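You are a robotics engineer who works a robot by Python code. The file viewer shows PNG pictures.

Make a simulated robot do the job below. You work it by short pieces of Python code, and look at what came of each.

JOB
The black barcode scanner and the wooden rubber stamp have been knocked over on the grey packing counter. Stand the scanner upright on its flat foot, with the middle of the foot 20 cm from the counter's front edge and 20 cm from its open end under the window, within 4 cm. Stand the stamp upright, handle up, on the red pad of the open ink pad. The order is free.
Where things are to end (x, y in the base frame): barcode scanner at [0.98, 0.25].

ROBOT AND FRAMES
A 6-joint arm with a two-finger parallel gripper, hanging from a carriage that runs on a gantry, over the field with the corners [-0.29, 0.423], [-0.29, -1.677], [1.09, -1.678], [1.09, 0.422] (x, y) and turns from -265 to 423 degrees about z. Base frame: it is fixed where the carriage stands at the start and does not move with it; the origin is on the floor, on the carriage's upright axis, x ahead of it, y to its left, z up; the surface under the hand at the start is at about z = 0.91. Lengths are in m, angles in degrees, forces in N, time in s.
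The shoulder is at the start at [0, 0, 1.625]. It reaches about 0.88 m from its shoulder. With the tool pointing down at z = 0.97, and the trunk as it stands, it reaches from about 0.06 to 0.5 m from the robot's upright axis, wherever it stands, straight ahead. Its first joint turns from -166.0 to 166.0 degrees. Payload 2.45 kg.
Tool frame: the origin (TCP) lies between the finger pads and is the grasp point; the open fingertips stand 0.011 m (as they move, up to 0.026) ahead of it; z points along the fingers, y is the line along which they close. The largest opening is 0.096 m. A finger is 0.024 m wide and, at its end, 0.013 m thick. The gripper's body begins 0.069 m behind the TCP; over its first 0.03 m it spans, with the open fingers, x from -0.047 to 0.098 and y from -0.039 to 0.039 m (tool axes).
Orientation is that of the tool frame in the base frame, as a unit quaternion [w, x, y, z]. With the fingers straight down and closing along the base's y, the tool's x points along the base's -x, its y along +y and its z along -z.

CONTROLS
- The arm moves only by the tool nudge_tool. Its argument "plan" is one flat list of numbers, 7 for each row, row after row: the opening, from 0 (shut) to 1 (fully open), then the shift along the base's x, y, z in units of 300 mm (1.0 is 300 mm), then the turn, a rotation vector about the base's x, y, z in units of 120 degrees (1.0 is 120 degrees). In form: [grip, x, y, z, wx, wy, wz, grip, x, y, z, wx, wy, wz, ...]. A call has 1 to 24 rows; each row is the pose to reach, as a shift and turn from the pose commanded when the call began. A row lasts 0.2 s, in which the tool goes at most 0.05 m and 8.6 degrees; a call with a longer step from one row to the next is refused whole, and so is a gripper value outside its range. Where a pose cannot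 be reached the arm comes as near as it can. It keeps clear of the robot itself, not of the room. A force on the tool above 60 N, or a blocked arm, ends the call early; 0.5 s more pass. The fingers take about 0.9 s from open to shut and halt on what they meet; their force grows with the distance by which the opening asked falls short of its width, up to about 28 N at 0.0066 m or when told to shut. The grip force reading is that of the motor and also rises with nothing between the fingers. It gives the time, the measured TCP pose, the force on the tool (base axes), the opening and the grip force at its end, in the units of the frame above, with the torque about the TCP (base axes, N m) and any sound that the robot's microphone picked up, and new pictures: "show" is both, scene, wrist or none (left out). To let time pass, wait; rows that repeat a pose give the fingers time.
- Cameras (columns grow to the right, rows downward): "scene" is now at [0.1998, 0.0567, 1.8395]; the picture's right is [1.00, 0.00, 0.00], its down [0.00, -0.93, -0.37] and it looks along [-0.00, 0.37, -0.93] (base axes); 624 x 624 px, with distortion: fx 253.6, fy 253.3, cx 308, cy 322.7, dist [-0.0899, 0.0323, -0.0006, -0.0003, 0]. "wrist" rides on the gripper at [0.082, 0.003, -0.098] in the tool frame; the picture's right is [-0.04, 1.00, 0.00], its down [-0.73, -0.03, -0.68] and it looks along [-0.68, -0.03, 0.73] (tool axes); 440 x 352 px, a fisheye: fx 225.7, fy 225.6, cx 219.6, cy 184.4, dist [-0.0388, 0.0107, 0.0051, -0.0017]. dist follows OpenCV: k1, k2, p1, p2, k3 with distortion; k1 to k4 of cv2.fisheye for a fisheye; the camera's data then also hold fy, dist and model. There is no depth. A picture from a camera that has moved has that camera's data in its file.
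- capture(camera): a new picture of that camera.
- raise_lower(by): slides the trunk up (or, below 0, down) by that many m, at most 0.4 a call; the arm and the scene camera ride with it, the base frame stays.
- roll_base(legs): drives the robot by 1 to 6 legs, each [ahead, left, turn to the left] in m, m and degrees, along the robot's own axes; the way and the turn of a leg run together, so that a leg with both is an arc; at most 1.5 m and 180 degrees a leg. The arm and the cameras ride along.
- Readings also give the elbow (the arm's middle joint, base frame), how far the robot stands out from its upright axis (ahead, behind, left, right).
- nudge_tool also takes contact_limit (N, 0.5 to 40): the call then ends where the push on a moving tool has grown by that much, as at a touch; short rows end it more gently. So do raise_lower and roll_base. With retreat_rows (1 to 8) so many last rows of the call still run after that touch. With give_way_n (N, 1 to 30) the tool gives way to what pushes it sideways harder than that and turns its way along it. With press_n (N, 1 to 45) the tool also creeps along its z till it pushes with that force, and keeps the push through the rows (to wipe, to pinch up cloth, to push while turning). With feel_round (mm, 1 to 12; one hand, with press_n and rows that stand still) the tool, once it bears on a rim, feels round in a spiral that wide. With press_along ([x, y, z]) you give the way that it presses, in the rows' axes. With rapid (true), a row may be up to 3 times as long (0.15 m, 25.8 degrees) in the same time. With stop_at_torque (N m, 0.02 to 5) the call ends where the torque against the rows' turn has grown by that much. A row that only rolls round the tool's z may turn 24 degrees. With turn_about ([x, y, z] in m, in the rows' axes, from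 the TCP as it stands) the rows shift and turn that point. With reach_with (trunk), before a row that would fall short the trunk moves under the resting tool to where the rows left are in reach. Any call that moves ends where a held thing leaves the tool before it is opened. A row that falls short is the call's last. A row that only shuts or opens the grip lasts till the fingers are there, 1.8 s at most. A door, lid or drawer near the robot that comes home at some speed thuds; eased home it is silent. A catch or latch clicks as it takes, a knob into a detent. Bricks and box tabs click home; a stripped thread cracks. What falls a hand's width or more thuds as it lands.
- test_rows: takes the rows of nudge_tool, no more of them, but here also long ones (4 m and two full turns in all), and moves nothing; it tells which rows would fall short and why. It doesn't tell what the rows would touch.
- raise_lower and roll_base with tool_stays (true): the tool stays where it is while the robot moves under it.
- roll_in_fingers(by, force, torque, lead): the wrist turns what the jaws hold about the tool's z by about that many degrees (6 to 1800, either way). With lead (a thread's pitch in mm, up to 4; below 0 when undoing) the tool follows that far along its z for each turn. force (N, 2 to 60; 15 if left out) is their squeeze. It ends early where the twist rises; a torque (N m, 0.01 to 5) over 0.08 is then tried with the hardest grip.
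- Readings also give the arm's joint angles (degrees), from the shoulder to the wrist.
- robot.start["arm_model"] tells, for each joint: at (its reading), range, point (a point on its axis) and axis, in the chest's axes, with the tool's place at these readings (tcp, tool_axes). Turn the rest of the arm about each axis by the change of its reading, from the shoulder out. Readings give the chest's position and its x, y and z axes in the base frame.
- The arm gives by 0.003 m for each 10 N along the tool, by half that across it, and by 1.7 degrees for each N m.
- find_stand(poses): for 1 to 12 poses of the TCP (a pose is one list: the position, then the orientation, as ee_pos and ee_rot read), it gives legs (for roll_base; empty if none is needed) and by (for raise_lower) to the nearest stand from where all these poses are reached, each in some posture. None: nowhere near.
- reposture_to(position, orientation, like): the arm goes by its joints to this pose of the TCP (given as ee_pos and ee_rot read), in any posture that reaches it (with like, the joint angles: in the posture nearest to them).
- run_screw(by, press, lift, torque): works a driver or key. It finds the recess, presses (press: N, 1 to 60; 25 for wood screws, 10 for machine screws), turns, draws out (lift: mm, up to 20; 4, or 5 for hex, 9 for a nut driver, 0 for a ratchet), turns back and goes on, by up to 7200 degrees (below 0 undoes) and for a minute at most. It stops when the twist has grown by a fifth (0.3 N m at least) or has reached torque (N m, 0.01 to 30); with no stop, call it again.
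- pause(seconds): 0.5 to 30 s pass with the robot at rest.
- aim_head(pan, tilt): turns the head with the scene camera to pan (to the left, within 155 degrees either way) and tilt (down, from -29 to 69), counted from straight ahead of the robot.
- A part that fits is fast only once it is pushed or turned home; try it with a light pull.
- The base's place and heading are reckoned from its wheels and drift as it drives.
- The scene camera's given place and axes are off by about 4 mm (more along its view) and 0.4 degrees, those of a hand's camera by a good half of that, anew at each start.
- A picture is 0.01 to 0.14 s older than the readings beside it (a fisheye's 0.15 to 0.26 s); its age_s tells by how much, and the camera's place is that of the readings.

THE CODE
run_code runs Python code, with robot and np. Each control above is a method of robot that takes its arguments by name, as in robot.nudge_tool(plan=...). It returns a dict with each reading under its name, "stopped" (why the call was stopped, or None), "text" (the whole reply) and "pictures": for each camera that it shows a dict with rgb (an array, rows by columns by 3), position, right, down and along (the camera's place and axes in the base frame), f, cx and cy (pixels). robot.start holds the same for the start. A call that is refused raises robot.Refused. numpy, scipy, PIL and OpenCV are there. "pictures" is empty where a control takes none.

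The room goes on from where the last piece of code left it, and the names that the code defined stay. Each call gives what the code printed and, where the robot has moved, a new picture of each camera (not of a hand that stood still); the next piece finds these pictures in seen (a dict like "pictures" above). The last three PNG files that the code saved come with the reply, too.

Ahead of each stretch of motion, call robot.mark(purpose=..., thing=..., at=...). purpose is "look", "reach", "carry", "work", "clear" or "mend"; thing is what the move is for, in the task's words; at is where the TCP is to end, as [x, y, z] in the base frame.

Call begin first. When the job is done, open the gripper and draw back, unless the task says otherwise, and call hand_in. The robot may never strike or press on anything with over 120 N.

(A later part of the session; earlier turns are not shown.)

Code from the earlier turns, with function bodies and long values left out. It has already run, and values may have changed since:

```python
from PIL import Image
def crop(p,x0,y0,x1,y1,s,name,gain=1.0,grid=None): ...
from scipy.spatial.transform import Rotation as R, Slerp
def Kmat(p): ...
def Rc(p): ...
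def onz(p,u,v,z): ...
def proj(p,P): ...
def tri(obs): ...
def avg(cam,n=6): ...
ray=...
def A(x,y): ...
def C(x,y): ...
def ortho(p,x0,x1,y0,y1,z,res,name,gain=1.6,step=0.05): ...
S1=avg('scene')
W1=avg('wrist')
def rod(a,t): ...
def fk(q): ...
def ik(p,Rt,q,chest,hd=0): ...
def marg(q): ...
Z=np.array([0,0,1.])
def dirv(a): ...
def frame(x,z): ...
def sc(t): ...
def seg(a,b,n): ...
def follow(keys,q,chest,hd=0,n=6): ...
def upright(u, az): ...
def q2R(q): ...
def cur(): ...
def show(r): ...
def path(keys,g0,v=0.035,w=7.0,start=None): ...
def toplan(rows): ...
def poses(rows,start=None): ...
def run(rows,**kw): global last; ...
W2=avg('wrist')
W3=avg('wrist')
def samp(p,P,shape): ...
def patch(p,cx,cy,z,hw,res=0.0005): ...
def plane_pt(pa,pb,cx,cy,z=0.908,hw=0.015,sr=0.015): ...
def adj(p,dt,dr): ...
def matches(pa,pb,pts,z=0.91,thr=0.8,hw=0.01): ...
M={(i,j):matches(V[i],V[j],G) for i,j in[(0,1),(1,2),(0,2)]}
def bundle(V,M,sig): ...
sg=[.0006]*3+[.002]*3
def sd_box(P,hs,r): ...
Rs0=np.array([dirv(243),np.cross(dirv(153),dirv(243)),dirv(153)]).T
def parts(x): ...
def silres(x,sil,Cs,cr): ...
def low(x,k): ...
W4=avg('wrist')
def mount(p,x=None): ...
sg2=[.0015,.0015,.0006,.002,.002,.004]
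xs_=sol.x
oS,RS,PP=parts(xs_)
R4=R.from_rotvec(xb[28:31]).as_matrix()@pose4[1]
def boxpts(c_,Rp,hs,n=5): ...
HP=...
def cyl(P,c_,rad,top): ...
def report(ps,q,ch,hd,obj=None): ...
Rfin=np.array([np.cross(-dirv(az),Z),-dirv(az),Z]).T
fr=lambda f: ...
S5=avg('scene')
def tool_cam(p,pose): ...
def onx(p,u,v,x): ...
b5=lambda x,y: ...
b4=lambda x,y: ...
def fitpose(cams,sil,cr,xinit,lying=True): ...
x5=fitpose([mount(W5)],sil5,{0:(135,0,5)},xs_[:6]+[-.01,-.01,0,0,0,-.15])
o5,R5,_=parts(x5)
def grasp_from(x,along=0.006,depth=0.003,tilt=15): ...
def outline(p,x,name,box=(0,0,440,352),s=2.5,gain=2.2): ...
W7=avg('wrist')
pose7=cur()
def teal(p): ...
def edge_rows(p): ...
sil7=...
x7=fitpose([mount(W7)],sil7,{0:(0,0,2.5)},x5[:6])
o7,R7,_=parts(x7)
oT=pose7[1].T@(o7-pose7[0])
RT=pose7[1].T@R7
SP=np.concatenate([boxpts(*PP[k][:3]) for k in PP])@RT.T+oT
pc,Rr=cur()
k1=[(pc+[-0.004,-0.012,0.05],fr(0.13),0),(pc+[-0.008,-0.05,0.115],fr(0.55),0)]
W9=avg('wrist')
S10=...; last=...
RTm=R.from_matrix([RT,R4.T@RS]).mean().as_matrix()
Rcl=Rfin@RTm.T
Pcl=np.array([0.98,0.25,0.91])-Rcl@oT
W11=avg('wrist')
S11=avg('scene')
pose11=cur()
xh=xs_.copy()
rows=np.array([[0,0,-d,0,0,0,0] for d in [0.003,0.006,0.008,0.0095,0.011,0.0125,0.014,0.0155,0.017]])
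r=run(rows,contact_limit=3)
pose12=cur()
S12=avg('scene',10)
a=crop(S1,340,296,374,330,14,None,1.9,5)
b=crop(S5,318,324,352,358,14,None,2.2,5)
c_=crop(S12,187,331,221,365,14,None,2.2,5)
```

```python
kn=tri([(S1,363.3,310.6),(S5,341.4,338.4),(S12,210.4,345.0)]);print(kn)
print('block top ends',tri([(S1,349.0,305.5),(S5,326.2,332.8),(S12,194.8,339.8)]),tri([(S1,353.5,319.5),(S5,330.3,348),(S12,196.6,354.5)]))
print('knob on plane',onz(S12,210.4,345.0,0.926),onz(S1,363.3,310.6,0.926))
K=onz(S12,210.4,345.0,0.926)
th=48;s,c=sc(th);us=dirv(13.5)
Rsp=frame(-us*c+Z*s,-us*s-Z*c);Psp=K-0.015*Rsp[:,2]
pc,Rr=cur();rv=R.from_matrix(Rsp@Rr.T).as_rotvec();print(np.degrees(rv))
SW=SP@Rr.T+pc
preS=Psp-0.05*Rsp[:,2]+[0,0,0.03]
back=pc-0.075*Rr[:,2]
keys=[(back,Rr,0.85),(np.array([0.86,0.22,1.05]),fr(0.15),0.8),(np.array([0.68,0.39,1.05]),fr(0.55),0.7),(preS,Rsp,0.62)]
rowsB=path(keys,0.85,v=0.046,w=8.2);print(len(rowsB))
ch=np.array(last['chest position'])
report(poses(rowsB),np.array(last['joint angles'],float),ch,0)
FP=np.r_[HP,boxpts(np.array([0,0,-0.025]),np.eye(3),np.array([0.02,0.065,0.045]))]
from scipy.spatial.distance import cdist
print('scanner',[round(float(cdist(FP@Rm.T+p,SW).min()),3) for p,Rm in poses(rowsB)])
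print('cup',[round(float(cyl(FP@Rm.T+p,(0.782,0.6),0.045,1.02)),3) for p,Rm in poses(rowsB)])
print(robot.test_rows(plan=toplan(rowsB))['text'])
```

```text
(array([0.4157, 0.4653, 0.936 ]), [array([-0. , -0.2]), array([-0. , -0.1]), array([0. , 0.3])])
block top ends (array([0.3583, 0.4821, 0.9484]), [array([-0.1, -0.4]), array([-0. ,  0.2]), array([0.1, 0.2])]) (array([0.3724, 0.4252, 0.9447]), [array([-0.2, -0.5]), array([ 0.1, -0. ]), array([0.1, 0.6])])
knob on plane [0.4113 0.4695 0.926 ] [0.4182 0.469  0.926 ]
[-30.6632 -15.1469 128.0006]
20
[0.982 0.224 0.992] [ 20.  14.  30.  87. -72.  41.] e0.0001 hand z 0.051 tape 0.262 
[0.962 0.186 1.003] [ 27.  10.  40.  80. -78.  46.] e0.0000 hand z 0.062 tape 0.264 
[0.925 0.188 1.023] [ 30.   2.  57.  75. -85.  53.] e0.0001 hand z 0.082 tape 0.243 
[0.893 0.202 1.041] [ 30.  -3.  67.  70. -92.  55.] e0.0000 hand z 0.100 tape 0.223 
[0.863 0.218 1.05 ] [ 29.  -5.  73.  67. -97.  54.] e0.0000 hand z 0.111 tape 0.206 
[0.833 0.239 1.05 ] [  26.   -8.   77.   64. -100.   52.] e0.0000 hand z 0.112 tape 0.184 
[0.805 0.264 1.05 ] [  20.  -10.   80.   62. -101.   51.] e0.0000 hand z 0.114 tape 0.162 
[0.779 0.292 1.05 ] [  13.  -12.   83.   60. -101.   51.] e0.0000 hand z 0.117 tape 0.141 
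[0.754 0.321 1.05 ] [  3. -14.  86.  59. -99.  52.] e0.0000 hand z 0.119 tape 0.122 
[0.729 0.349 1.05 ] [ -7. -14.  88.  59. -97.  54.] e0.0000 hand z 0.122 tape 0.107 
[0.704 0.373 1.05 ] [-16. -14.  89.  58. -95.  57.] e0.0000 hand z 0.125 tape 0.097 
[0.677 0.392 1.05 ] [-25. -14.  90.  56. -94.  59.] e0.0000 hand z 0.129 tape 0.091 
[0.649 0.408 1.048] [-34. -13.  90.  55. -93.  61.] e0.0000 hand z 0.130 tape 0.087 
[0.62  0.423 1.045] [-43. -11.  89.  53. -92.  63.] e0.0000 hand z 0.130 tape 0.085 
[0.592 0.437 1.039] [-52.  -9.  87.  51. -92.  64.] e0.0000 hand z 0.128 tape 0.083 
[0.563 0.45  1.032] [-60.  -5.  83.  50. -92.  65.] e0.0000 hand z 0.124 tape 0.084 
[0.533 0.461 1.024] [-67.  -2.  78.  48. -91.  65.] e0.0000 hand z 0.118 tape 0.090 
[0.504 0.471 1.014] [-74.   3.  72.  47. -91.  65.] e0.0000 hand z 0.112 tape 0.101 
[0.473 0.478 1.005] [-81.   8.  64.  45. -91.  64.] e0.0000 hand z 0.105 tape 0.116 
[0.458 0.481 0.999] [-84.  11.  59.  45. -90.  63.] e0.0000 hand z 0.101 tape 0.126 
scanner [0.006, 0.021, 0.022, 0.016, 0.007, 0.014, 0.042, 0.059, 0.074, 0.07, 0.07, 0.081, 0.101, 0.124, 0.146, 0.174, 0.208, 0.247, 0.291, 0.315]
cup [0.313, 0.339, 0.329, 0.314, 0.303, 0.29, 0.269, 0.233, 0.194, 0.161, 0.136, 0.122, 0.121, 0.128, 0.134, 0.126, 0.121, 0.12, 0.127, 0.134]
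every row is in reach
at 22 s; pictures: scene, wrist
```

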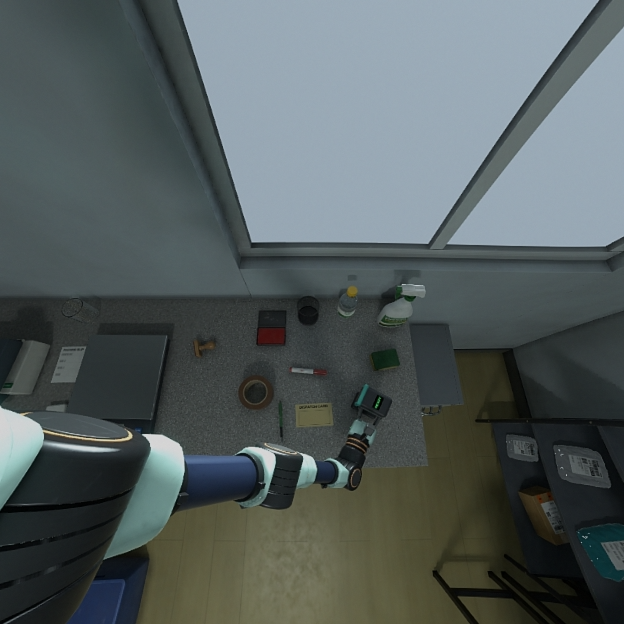

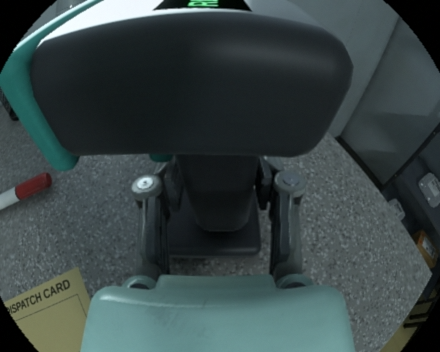

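```python
back=pc-0.085*Rr[:,2]
view1=(np.array([0.53,0.475,1.035]),fr(0.92),0.62)
keysR=[(np.array([0.83,0.185,1.04]),fr(0.12),0.8),(np.array([0.70,0.37,1.05]),fr(0.53),0.7),view1]
sB=(back,Rr);rowsB=path(keysR,0.85,v=0.046,w=8.0,start=sB)
report(poses(rowsB,sB),np.array(last['joint angles'],float),ch,0)
dS=[round(float(cdist(FP@Rm.T+p,SW).min()),3) for p,Rm in poses(rowsB,sB)];print(dS);assert min(dS)>0.025
robot.mark(purpose='clear',thing='barcode scanner',at=[float(x) for x in back])
rows=np.r_[[[0,0,0,0,0,0,0.85]],path([(back,Rr,0.85)],0.85,v=0.03)]
r=run(rows)
W13=avg('wrist',3);S13=avg('scene',3)
xh[:3]=pose12[0]+pose12[1]@oT;xh[3:6]=R.from_matrix(pose12[1]@RT@Rs0.T).as_rotvec()
outline(mount(W13),xh,'a.png')
d=np.abs(S13['rgb'][385:408,356:390]-S12['rgb'][385:408,356:390]).mean();print('scanner head change',d)
if r['stopped'] is None and d<12:
    robot.mark(purpose='reach',thing='rubber stamp',at=[float(x) for x in Psp])
    r=run(path(keysR,0.85,v=0.046,w=8.0))
    W14=avg('wrist');S14=avg('scene');pose14=cur()
    crop(W14,0,0,440,352,2.5,'b.png',1.8,20)
```

```text
[0.924 0.174 1.017] [ 33.   3.  53.  74. -85.  50.] e0.0000 hand z 0.076 tape 0.247 
[0.88  0.177 1.029] [ 37.  -2.  64.  69. -93.  51.] e0.0001 hand z 0.088 tape 0.220 
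[0.837 0.183 1.039] [  40.   -7.   71.   64. -102.   50.] e0.0000 hand z 0.099 tape 0.197 
[0.806 0.197 1.043] [  39.   -9.   75.   60. -107.   47.] e0.0000 hand z 0.104 tape 0.181 
[0.785 0.221 1.045] [  33.  -11.   79.   58. -108.   46.] e0.0000 hand z 0.108 tape 0.164 
[0.767 0.251 1.047] [  25.  -13.   83.   57. -107.   46.] e0.0000 hand z 0.112 tape 0.145 
[0.752 0.284 1.048] [  15.  -15.   86.   57. -105.   48.] e0.0000 hand z 0.116 tape 0.129 
[0.736 0.316 1.049] [   3.  -15.   88.   57. -102.   51.] e0.0000 hand z 0.120 tape 0.116 
[0.72  0.346 1.05 ] [ -7. -14.  89.  57. -99.  53.] e0.0000 hand z 0.124 tape 0.107 
[0.7  0.37 1.05] [-17. -13.  89.  56. -98.  56.] e0.0000 hand z 0.127 tape 0.101 
[0.677 0.39  1.05 ] [-26. -12.  89.  54. -97.  58.] e0.0000 hand z 0.130 tape 0.096 
[0.653 0.408 1.048] [-35. -10.  89.  53. -96.  60.] e0.0000 hand z 0.132 tape 0.094 
[0.628 0.426 1.046] [-44.  -8.  87.  51. -96.  62.] e0.0000 hand z 0.134 tape 0.094 
[0.601 0.442 1.044] [-52.  -5.  85.  49. -96.  63.] e0.0000 hand z 0.134 tape 0.097 
[0.573 0.457 1.041] [-60.  -2.  82.  48. -97.  64.] e0.0000 hand z 0.134 tape 0.103 
[0.545 0.469 1.037] [-67.   2.  77.  46. -97.  65.] e0.0000 hand z 0.134 tape 0.113 
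[0.53  0.475 1.035] [-71.   4.  74.  45. -97.  65.] e0.0000 hand z 0.133 tape 0.119 
[0.036, 0.048, 0.052, 0.054, 0.064, 0.08, 0.084, 0.085, 0.071, 0.067, 0.081, 0.101, 0.12, 0.145, 0.177, 0.215, 0.237]
{'stopped': None, 'time': 23.8, 'ee_pos': [0.9474, 0.1757, 1.0099], 'ee_rot': [-0.279, 0.671, 0.428, 0.538], 'contact_force': [0.7, 0.1, -0.4], 'ft_torque': [-0.03, -0.02, 0.01], 'finger_gap': 0.0809, 'grasp_force': 0.0, 'joint angles': [30.2, 7.0, 0.0, 46.5, 77.3, -81.4, 49.2], 'robot x, y, heading': [0.5776, 0.1441, -0.4], 'chest position': [0.5802, 0.1428, 1.6255]}
scanner head change 3.7900682011935207
{'stopped': None, 'time': 27.7, 'ee_pos': [0.5296, 0.4736, 1.0353], 'ee_rot': [-0.416, -0.037, 0.909, 0.011], 'contact_force': [-0.4, -0.8, 0.3], 'ft_torque': [0.05, 0.03, -0.01], 'finger_gap': 0.0596, 'grasp_force': 0.0, 'joint angles': [-70.9, 4.1, 0.0, 74.7, 45.7, -97.5, 64.3], 'robot x, y, heading': [0.5776, 0.1441, -0.4], 'chest position': [0.5802, 0.1427, 1.6255]}
at 28 s; pictures: scene, wrist, a.png, b.png
```

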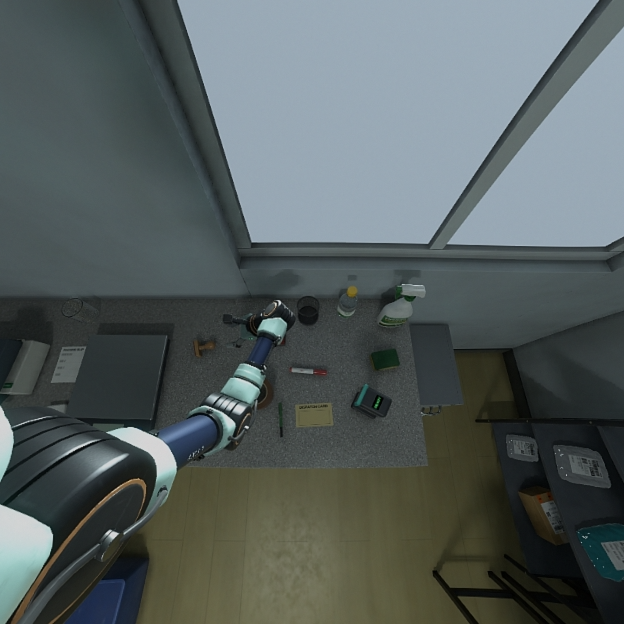

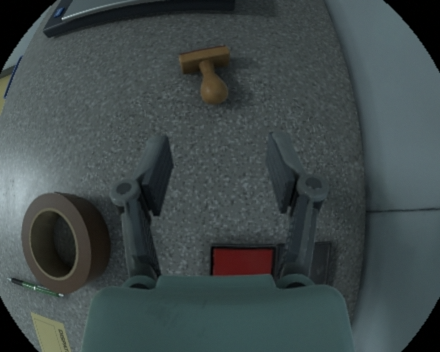

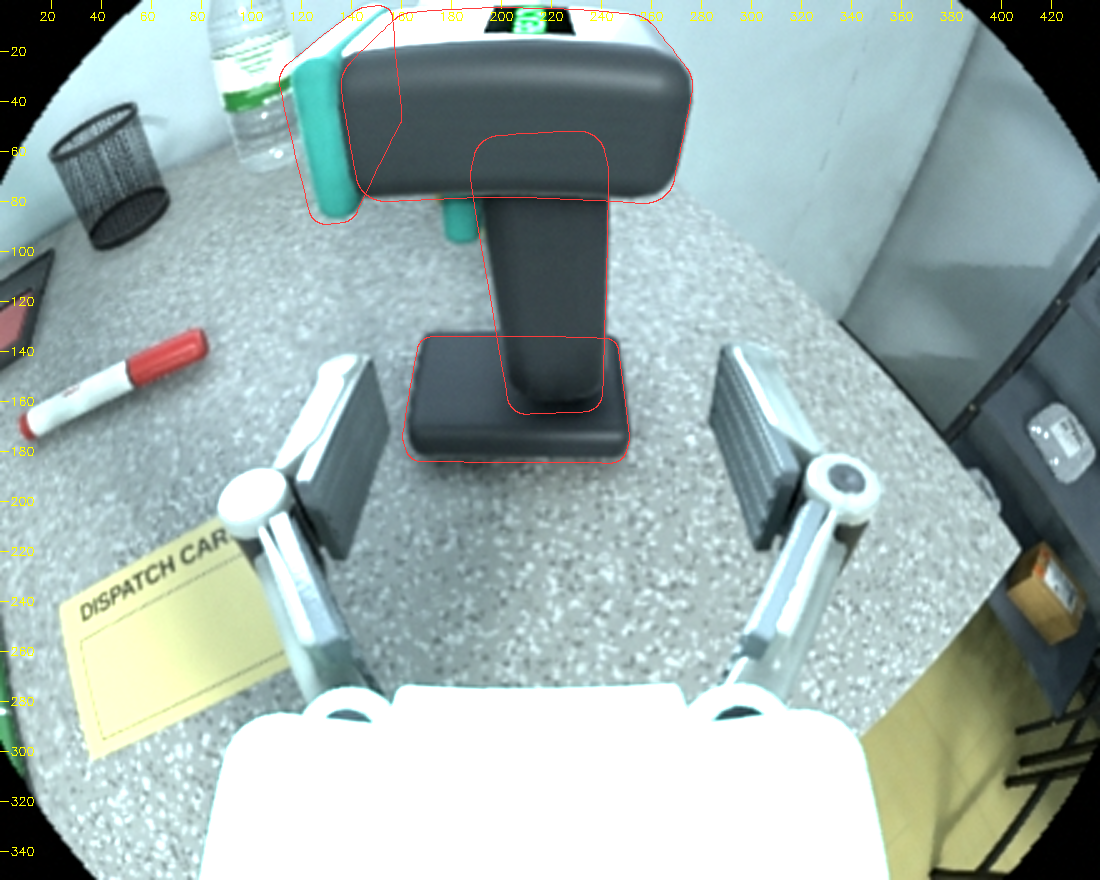

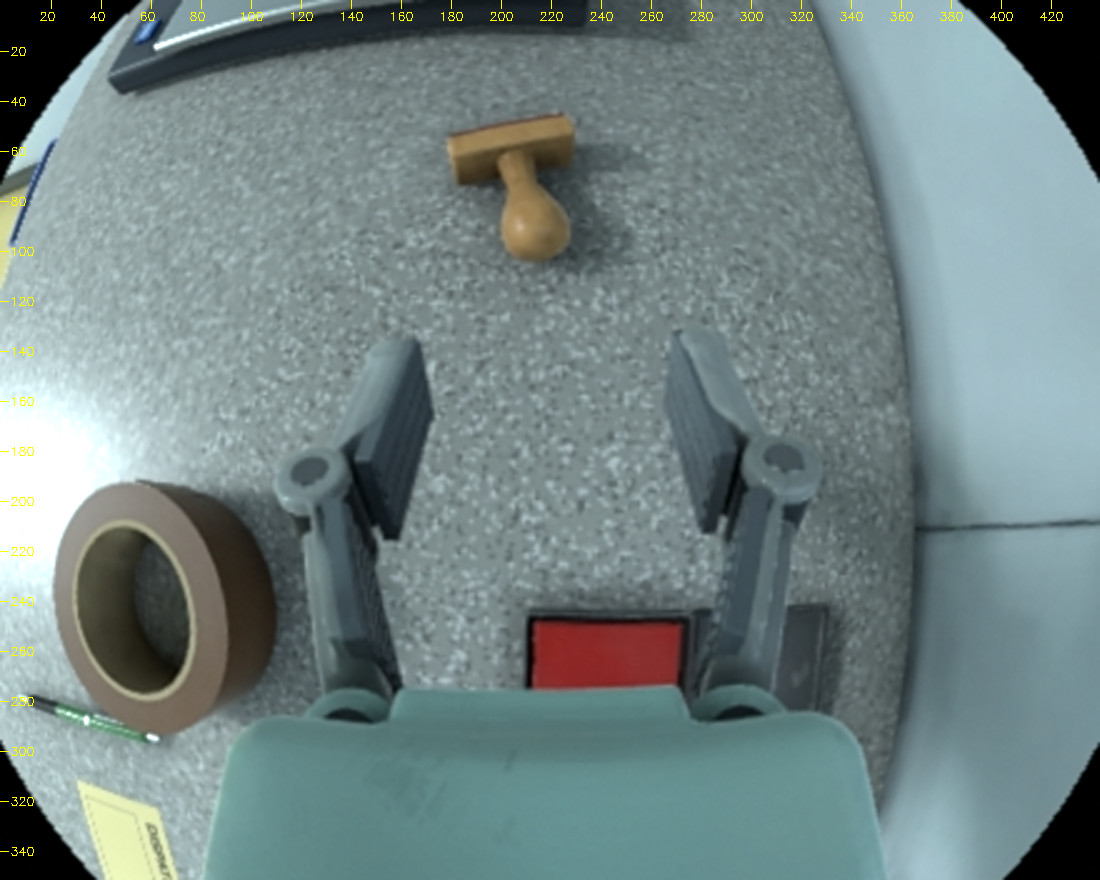

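```python
C14=mount(W14)
K=onz(C14,213.9,90.7,0.926);print(K,'radius',np.linalg.norm(K-C14['position'])*np.arccos(ray(C14,200.3,90.7)@ray(C14,227.5,90.7))/2)
e1,e2=onz(C14,450/2.5-.5,133/2.5-.5,0.938),onz(C14,565/2.5-.5,113/2.5-.5,0.938);print(e1,e2)
a1=np.degrees(np.arctan2(*(e2-e1)[[1,0]]))-90;a2=np.degrees(np.arctan2(*(K-(e1+e2)/2)[[1,0]]));print(a1,a2)
print('pad',onz(C14,534/2.5-.5,620/2.5-.5,0.922),onz(C14,684/2.5-.5,623/2.5-.5,0.922))
assert abs(a1-13.5)<5 and np.linalg.norm(K[:2]-[0.414,0.469])<0.012
us=dirv((a1+a2)/2);s,c=sc(48);Rsp=frame(-us*c+Z*s,-us*s-Z*c);Psp=K-0.015*Rsp[:,2]
robot.mark(purpose='reach',thing='rubber stamp',at=[float(x) for x in Psp])
r=run(path([(Psp-0.03*Rsp[:,2]+[0,0,0.008],Rsp,0.58)],0.62,v=0.028))
W15=avg('wrist');pose15=cur()
crop(W14,170,35,245,110,12,'a.png',2.0,10);crop(W15,160,55,280,185,8,'b.png',2.0,10)
```

```text
[0.4113 0.4664 0.926 ] radius 0.016015506447157435
[0.3601 0.421  0.938 ] [0.3449 0.478  0.938 ]
14.917991590457163 16.052913329663557
pad [0.5892 0.4726 0.922 ] [0.5899 0.538  0.922 ]
{'stopped': None, 'time': 29.2, 'ee_pos': [0.4433, 0.476, 0.9632], 'ee_rot': [-0.404, -0.121, 0.905, -0.055], 'contact_force': [0.4, -0.3, -0.1], 'ft_torque': [0.0, 0.0, 0.01], 'finger_gap': 0.0567, 'grasp_force': 0.0, 'joint angles': [-86.9, 16.0, 0.0, 44.0, 45.3, -82.8, 55.7], 'robot x, y, heading': [0.5776, 0.1441, -0.4], 'chest position': [0.5802, 0.1427, 1.6255]}
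at 29 s; pictures: scene, wrist, a.png, b.png
```

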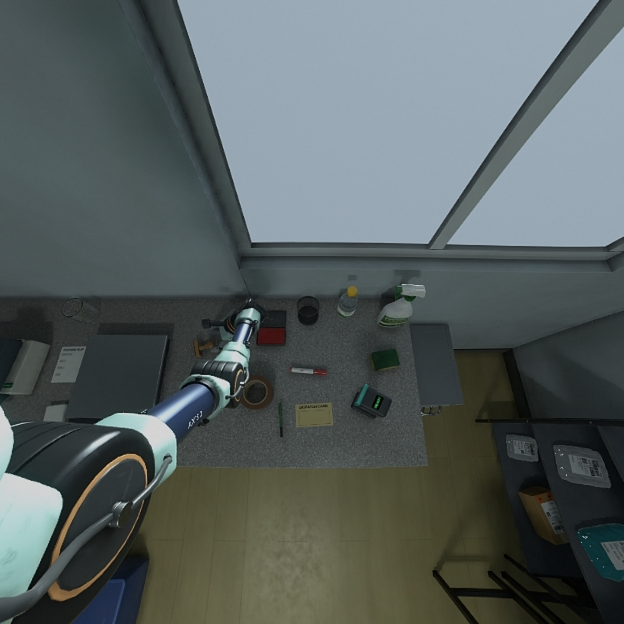

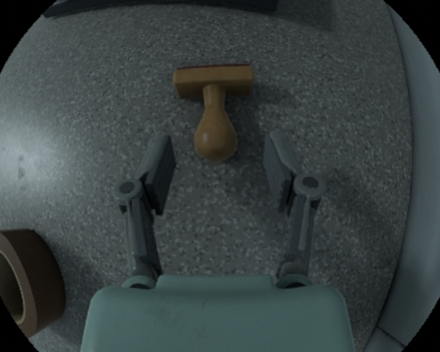

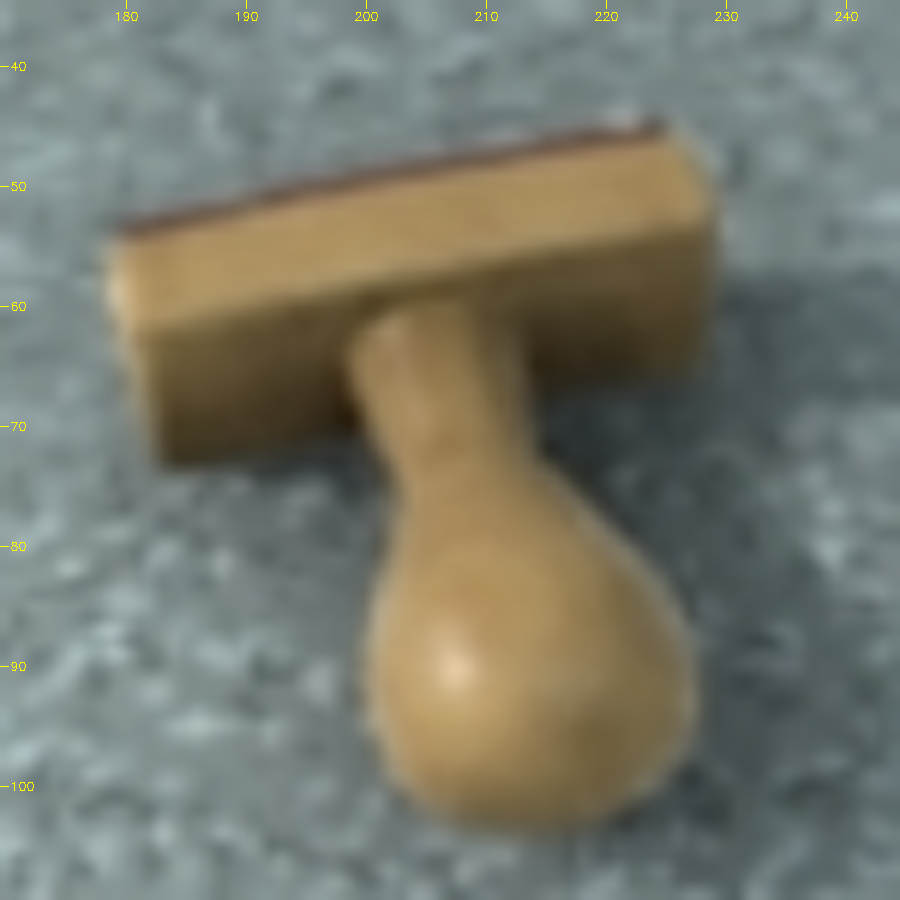

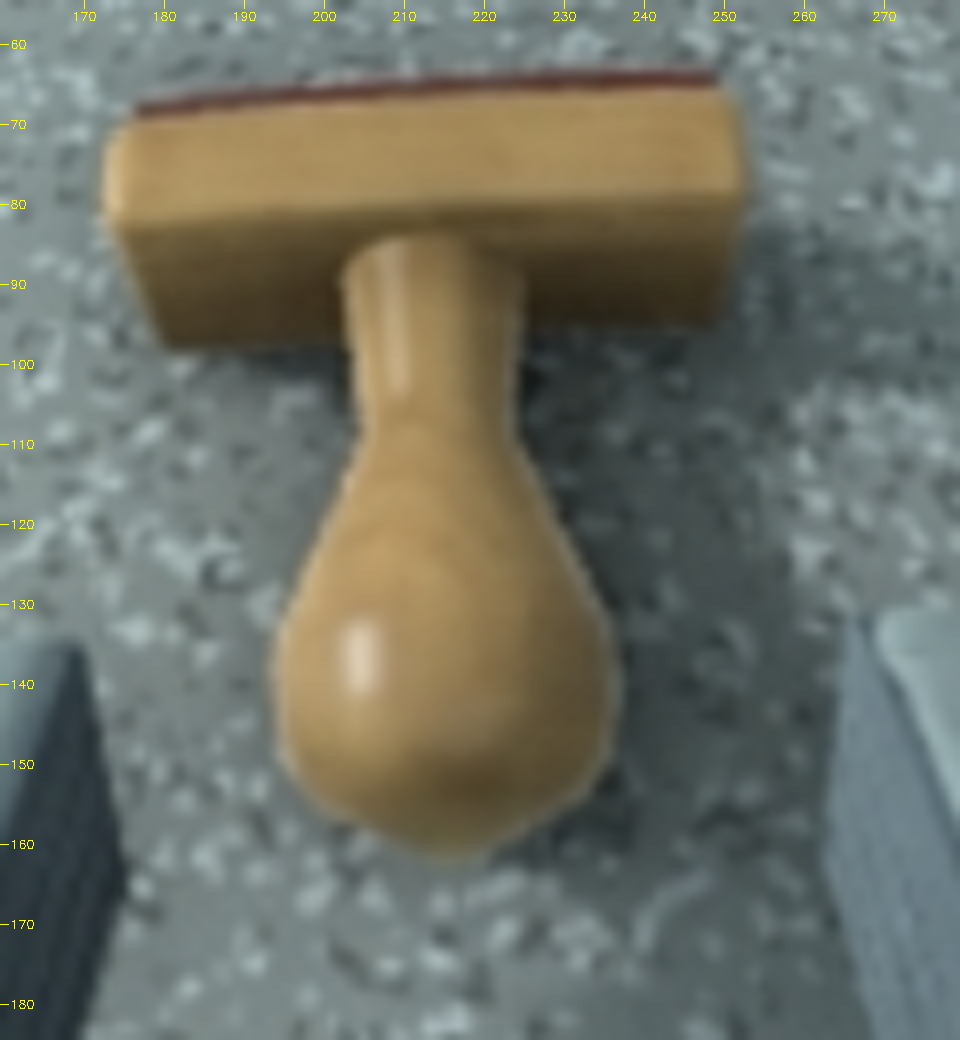

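```python
G3=[(x,y) for x in np.arange(0.29,0.56,0.02) for y in np.arange(0.3,0.64,0.02) if not(0.32<x<0.445 and 0.405<y<0.505)]
V=[W1,W2,W3,W4,W14,W15];M[(4,5)]=matches(W14,W15,G3,thr=0.75);M[(2,4)]=matches(W3,W14,[(x,y) for x in np.arange(0.42,0.54,0.015) for y in np.arange(0.37,0.45,0.015)],thr=0.7);print({k:len(v) for k,v in M.items()})
M2={k:v for k,v in M.items() if k!=(2,4)}
Cs,xb2=bundle(V,M2,[sg,sg,sg2,sg2,sg,sg])
_=bundle([W14,W15],{(0,1):M[(4,5)]},[sg,sg])
C14,C15=Cs[4],Cs[5]
a=lambda x,y:(C14,170+x/12-.5,35+y/12-.5);b=lambda x,y:(C15,160+x/8-.5,55+y/8-.5)
pts={}
for n,pa,pb in[('knob',(533,678),(447,690)),('rubL',(112,225),(135,104)),('rubR',(665,120),(719,70)),('topL',(132,333),(118,228)),('topR',(714,218),(746,194)),('lowL',(160,472),(167,351)),('lowR',(700,374),(719,325)),('neck',(440,365),(434,284))]:
    pts[n],e=tri([a(*pa),b(*pb)]);print(n,pts[n],e)
print('knob dia',np.linalg.norm(pts['knob']-C15['position'])*np.arccos(ray(*b(272,690))@ray(*b(621,690))))
T15=tool_cam(C15,pose15)
print('tips',onx(T15,*b(80,643)[1:],.012),onx(T15,*b(850,618)[1:],.012),onx(T15,*b(126,880)[1:],-.012),onx(T15,*b(826,860)[1:],-.012))
print('knob in tool',pose15[1].T@(pts['knob']-pose15[0]))
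```

```text
{(0, 1): 103, (1, 2): 87, (0, 2): 67, (2, 3): 83, (1, 3): 51, (4, 5): 130, (2, 4): 31}
z 0.910622550283468 0.0014450315295577657 mount [ 0.0026  0.0008  0.0023  0.0006  0.0012 -0.0017] cost 103.46675200287132
[[-0.0005  0.0001  0.0001  0.0009 -0.0003 -0.0003]
 [ 0.0002 -0.0002 -0.0007 -0.     -0.      0.0013]
 [ 0.0012  0.0007 -0.0003 -0.0017 -0.0007 -0.0008]
 [ 0.0003 -0.      0.0012 -0.0005 -0.0012 -0.0004]
 [ 0.0002  0.0003  0.0003 -0.0015  0.0012 -0.0014]
 [-0.0002 -0.0003 -0.0006  0.0007  0.0021  0.0011]]
z 0.9140628373391667 0.0021715204797086475 mount [ 0.0002 -0.0004  0.0012  0.0028  0.0008  0.0008] cost 18.536613561892775
[[ 0.      0.0002  0.0001 -0.0014 -0.0001 -0.0014]
 [-0.     -0.0002 -0.0002  0.0013  0.0011  0.0012]]
knob [0.4149 0.4674 0.9293] [array([0.1, 0.1]), array([-0.1, -0.1])]
rubL [0.3613 0.4212 0.9366] [array([0.2, 0.2]), array([-0.2, -0.4])]
rubR [0.3465 0.4783 0.9386] [array([0.1, 0.1]), array([-0.1, -0.1])]
topL [0.3774 0.4252 0.9378] [array([0. , 0.1]), array([-0.1, -0.1])]
topR [0.3617 0.4836 0.9395] [array([0.1, 0.1]), array([-0.2, -0.1])]
lowL [0.3781 0.4253 0.9122] [array([0.2, 0.2]), array([-0.3, -0.3])]
lowR [0.3602 0.4836 0.9089] [array([0., 0.]), array([-0., -0.])]
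neck [0.3711 0.4551 0.9241] [array([-0.4, -0.2]), array([0.5, 0.5])]
knob dia 0.031828122845915796
tips [ 0.012  -0.0286  0.0259] [0.012 0.032 0.026] [-0.012  -0.0285  0.0261] [-0.012   0.0319  0.0262]
knob in tool [-0.0054 -0.0007  0.0447]
at 29 s; pictures: none, as the robot has not moved
```

```python
K=onz(*b(447,690),0.9275)-xb2[37:40]-0.0017*pose15[1][:,1]
ed=(pts['topR']-pts['topL'])+(pts['rubR']-pts['rubL']);azs=np.degrees(np.arctan2(ed[1],ed[0]))-90;print(K,azs)
us=dirv(15.2);s,c=sc(48);Rsp=frame(-us*c+Z*s,-us*s-Z*c)
Psp=K-Rsp@np.array([-0.002,0,0.0165]);print(Psp)
robot.mark(purpose='reach',thing='rubber stamp',at=[float(x) for x in Psp])
rows=path([(Psp,Rsp,0.54)],0.58,v=0.014)
rows=np.r_[rows,[np.r_[rows[-1,:6],0.0]]]
r=run(rows)
W16=avg('wrist');pose16=cur()
crop(W16,140,70,300,220,7,'a.png',2.3,10)
```

```text
[0.4151 0.4659 0.9281] 14.826567139254081
[0.4256 0.4688 0.9406]
{'stopped': None, 'time': 31.0, 'ee_pos': [0.4273, 0.468, 0.9415], 'ee_rot': [-0.402, -0.122, 0.906, -0.056], 'contact_force': [0.3, 0.4, 0.1], 'ft_torque': [0.0, -0.05, 0.0], 'finger_gap': 0.0304, 'grasp_force': 28.4, 'joint angles': [-89.6, 18.9, 0.0, 34.0, 47.1, -76.2, 52.3], 'robot x, y, heading': [0.5776, 0.1441, -0.4], 'chest position': [0.5802, 0.1427, 1.6255]}
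at 31 s; pictures: scene, wrist, a.png
```

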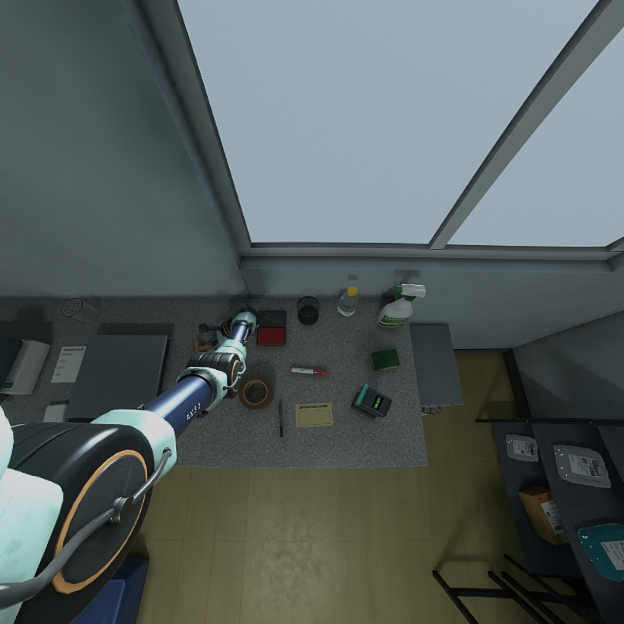

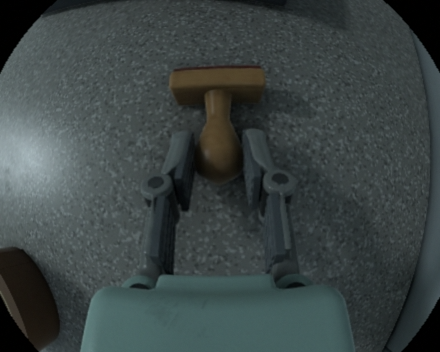

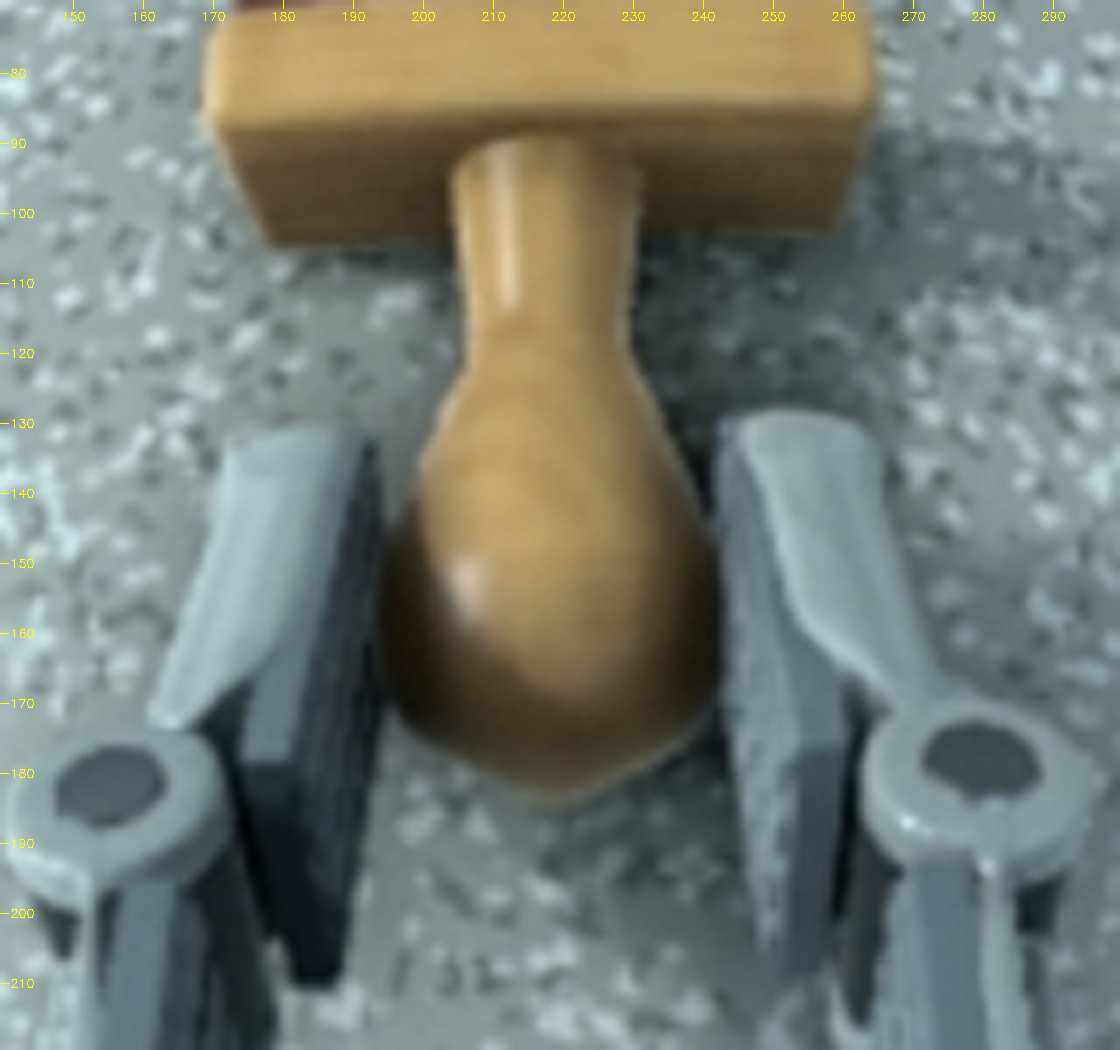

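```python
C16=mount(W16,xb2)
g=lambda x,y:(C16,140+x/7-.5,70+y/7-.5)
Kn=onz(*g(551,622),0.9275);tl=onz(*g(222,130),0.9385);tr=onz(*g(872,108),0.9385);ll=onz(*g(272,246),0.9108);lr=onz(*g(836,232),0.9108)
print(Kn,tl,tr,ll,lr,'knob in tool',pose16[1].T@(Kn-pose16[0]))
ed=tr-tl+lr-ll;azs=np.degrees(np.arctan2(ed[1],ed[0]))-90;print(azs)
up=dirv(azs)*np.cos(np.radians(1.8))+Z*np.sin(np.radians(1.8));lng=dirv(azs+90)
RSt=np.array([lng,np.cross(up,lng),up]).T   # stamp frame: x long side, y (up while lying), z handle
oSt=(tl+tr+ll+lr)/4-0.0165*up
oT2=pose16[1].T@(oSt-pose16[0]);RT2=pose16[1].T@RSt;print(oSt,oT2,'\n',RT2)
pl=[onz(C14,534/2.5-.5,620/2.5-.5,0.923),onz(C14,684/2.5-.5,623/2.5-.5,0.923)];print('pad left edge',pl)
aa=S12['rgb'];m=(aa[...,0]>2*aa[...,1])&(aa[...,0]>45);m[:320]=0;m[350:]=0;m[:,:250]=0;m[:,292:]=0;v,u=np.nonzero(m);print('pad scene',onz(S12,u.mean(),v.mean(),0.923))
PAD=np.array([0.643,0.505,0.923])
Rf2=np.array([np.cross(-dirv(90),Z),-dirv(90),Z]).T
Rsl=Rf2@RT2.T;Psl=PAD-Rsl@oT2;print(Psl,'\n',Rsl)
TP=np.r_[boxpts(np.array([0,0,0.008]),np.eye(3),np.array([.031,.014,.008])),boxpts(np.array([0,0,0.06]),np.eye(3),np.array([.012,.012,.016]))]@RT2.T+oT2
pc,Rr=cur();rv=R.from_matrix(Rsl@Rr.T).as_rotvec()
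keysC=[(pc+[0.004,0,0.025],fr(0.0),0),(np.array([0.52,0.49,1.015]),fr(0.45),0),(Psl+[0,0,0.03],Rsl,0)]
rowsC=path(keysC,0,v=0.024,w=7.0);print(len(rowsC))
report(poses(rowsC)+[(Psl,Rsl)],np.array(last['joint angles'],float),ch,0,TP)
print('cup',min(cyl(FP@Rm.T+p,(0.782,0.6),0.045,1.02) for p,Rm in poses(rowsC)))
print(robot.test_rows(plan=toplan(rowsC))['text'])
crop(S14,205,290,305,370,10,'a.png',2.0,10)
```

```text
[0.4144 0.4656 0.9275] [0.377  0.4249 0.9385] [0.3614 0.4834 0.9385] [0.3767 0.424  0.9108] [0.3612 0.4835 0.9108] knob in tool [-0.0016  0.0011  0.0191]
14.74723111291216
[0.3531 0.4497 0.9241] [0.0383 0.0022 0.0683] 
 [[-0.0054  0.7624 -0.647 ]
 [ 0.9999 -0.003  -0.0119]
 [-0.011  -0.647  -0.7624]]
pad left edge [array([0.5898, 0.473 , 0.923 ]), array([0.5906, 0.5378, 0.923 ])]
pad scene [0.6387 0.5078 0.923 ]
[0.6442 0.49   0.9999] 
 [[ 0.0054 -0.9999  0.011 ]
 [-0.7624  0.003   0.647 ]
 [-0.647  -0.0119 -0.7624]]
19
[0.429 0.468 0.953] [-89.  16.  42.  46. -80.  56.] e0.0000 hand z 0.054 tape 0.112  obj z 0.012 tape 0.180
[0.436 0.469 0.974] [-88.  12.  53.  45. -85.  60.] e0.0001 hand z 0.076 tape 0.117  obj z 0.032 tape 0.176
[0.449 0.472 0.988] [-88.  10.  62.  40. -88.  59.] e0.0000 hand z 0.094 tape 0.125  obj z 0.038 tape 0.170
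[0.461 0.476 0.995] [-88.   8.  68.  36. -89.  57.] e0.0000 hand z 0.106 tape 0.134  obj z 0.038 tape 0.166
[0.471 0.48  1.   ] [-88.   7.  72.  32. -90.  55.] e0.0000 hand z 0.116 tape 0.143  obj z 0.037 tape 0.162
[0.482 0.483 1.005] [-89.   5.  77.  29. -90.  52.] e0.0000 hand z 0.125 tape 0.149  obj z 0.034 tape 0.152
[0.493 0.486 1.008] [-89.   4.  81.  25. -89.  48.] e0.0000 hand z 0.133 tape 0.152  obj z 0.032 tape 0.143
[0.504 0.488 1.011] [-89.   2.  85.  22. -88.  45.] e0.0000 hand z 0.142 tape 0.150  obj z 0.030 tape 0.135
[0.515 0.49  1.014] [-89.   0.  88.  18. -86.  40.] e0.0000 hand z 0.150 tape 0.144  obj z 0.028 tape 0.127
[0.528 0.49  1.017] [-89.  -2.  91.  15. -84.  36.] e0.0000 hand z 0.157 tape 0.132  obj z 0.027 tape 0.119
[0.541 0.49  1.019] [-89.  -4.  94.  12. -81.  31.] e0.0000 hand z 0.163 tape 0.120  obj z 0.026 tape 0.113
[0.554 0.49  1.022] [-88.  -7.  97.  10. -78.  26.] e0.0000 hand z 0.156 tape 0.109  obj z 0.027 tape 0.109
[0.567 0.49  1.024] [-87.  -9.  99.   8. -74.  21.] e0.0000 hand z 0.149 tape 0.099  obj z 0.027 tape 0.109
[0.581 0.49  1.026] [-86. -11. 101.   6. -69.  15.] e0.0000 hand z 0.141 tape 0.091  obj z 0.029 tape 0.111
[0.594 0.49  1.027] [-84. -14. 102.   6. -64.   9.] e0.0000 hand z 0.134 tape 0.084  obj z 0.031 tape 0.117
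[0.608 0.49  1.028] [-82. -16. 103.   6. -58.   2.] e0.0000 hand z 0.127 tape 0.079  obj z 0.034 tape 0.126
[0.623 0.49  1.029] [-79. -17. 102.   8. -52.  -7.] e0.0000 hand z 0.120 tape 0.075  obj z 0.037 tape 0.135
[0.637 0.49  1.03 ] [-75. -19. 102.  12. -46. -18.] e0.0001 hand z 0.113 tape 0.067  obj z 0.041 tape 0.141
[0.644 0.49  1.03 ] [-73. -19. 101.  15. -43. -24.] e0.0000 hand z 0.109 tape 0.061  obj z 0.043 tape 0.143
[0.644 0.49  1.   ] [-73. -18.  94.  17. -38. -26.] e0.0000 hand z 0.079 tape 0.035  obj z 0.013 tape 0.143
cup 0.06507745689183789
every row is in reach
at 31 s; pictures: scene, wrist, a.png
```

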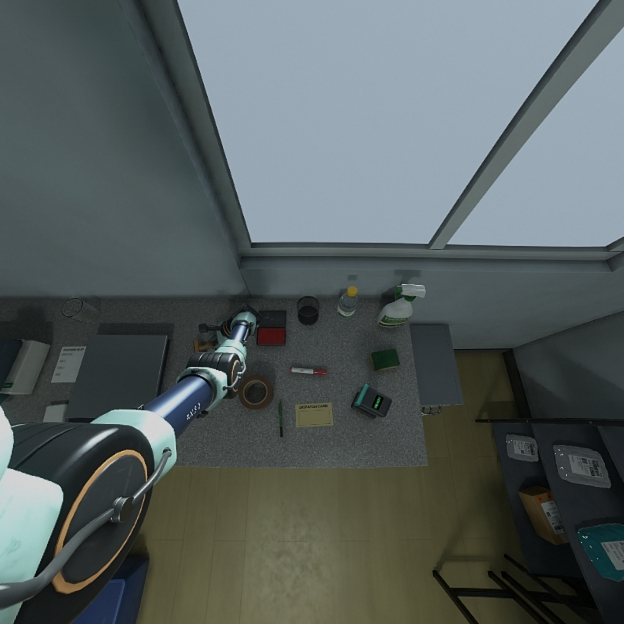

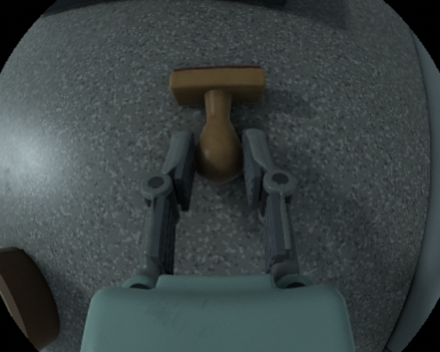

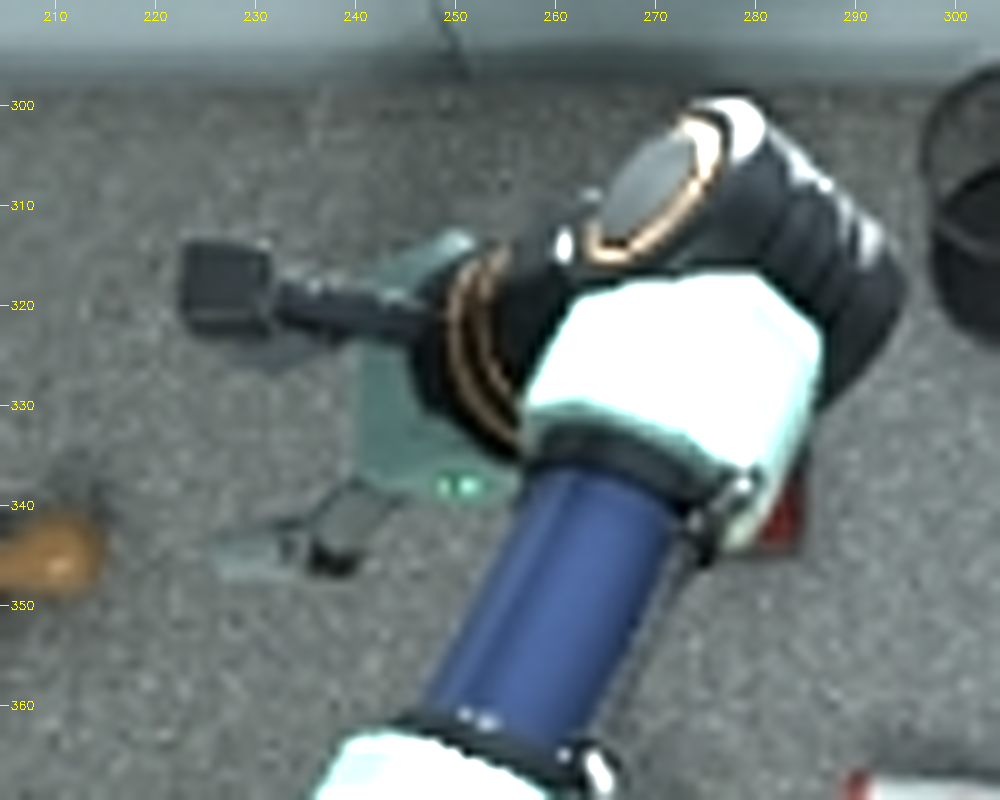

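```python
keysC=[(pc+[0.004,0,0.025],fr(0.0),0),(np.array([0.525,0.49,1.028]),fr(0.47),0),(Psl+[0,0,0.028],Rsl,0)]
rowsC=path(keysC,0,v=0.022,w=7.0)
print([round(float((TP@Rm.T+p)[:,2].min()-.91),3) for p,Rm in poses(rowsC)])
robot.mark(purpose='carry',thing='rubber stamp',at=[float(x) for x in Psl])
r=run(rowsC)
W17=avg('wrist');S17=avg('scene');pose17=cur()
print('sole',pose17[0]+pose17[1]@oT2,'up',pose17[1]@RT2[:,2])
Image.fromarray(np.hstack([crop(W16,130,0,310,200,4,None,2.2,20),crop(W17,130,0,310,200,4,None,2.0,20)])).save('a.png')
crop(S17,230,300,320,415,8,'b.png',1.8,10)
```

```text
[0.011, 0.031, 0.042, 0.046, 0.047, 0.047, 0.046, 0.044, 0.042, 0.039, 0.035, 0.033, 0.032, 0.031, 0.032, 0.033, 0.036, 0.039, 0.041]
{'stopped': None, 'time': 35.1, 'ee_pos': [0.6438, 0.4903, 1.0277], 'ee_rot': [-0.248, 0.665, -0.663, -0.238], 'contact_force': [0.1, -1.2, -1.5], 'ft_torque': [0.01, -0.02, -0.01], 'finger_gap': 0.0304, 'grasp_force': 28.0, 'joint angles': [-73.8, -19.2, 0.0, 100.6, 14.7, -43.2, -24.2], 'robot x, y, heading': [0.5776, 0.1441, -0.4], 'chest position': [0.5802, 0.1427, 1.6255]}
sole [0.6427 0.5051 0.9508] up [-0.0023  0.0021  1.    ]
at 35 s; pictures: scene, wrist, a.png, b.png
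```

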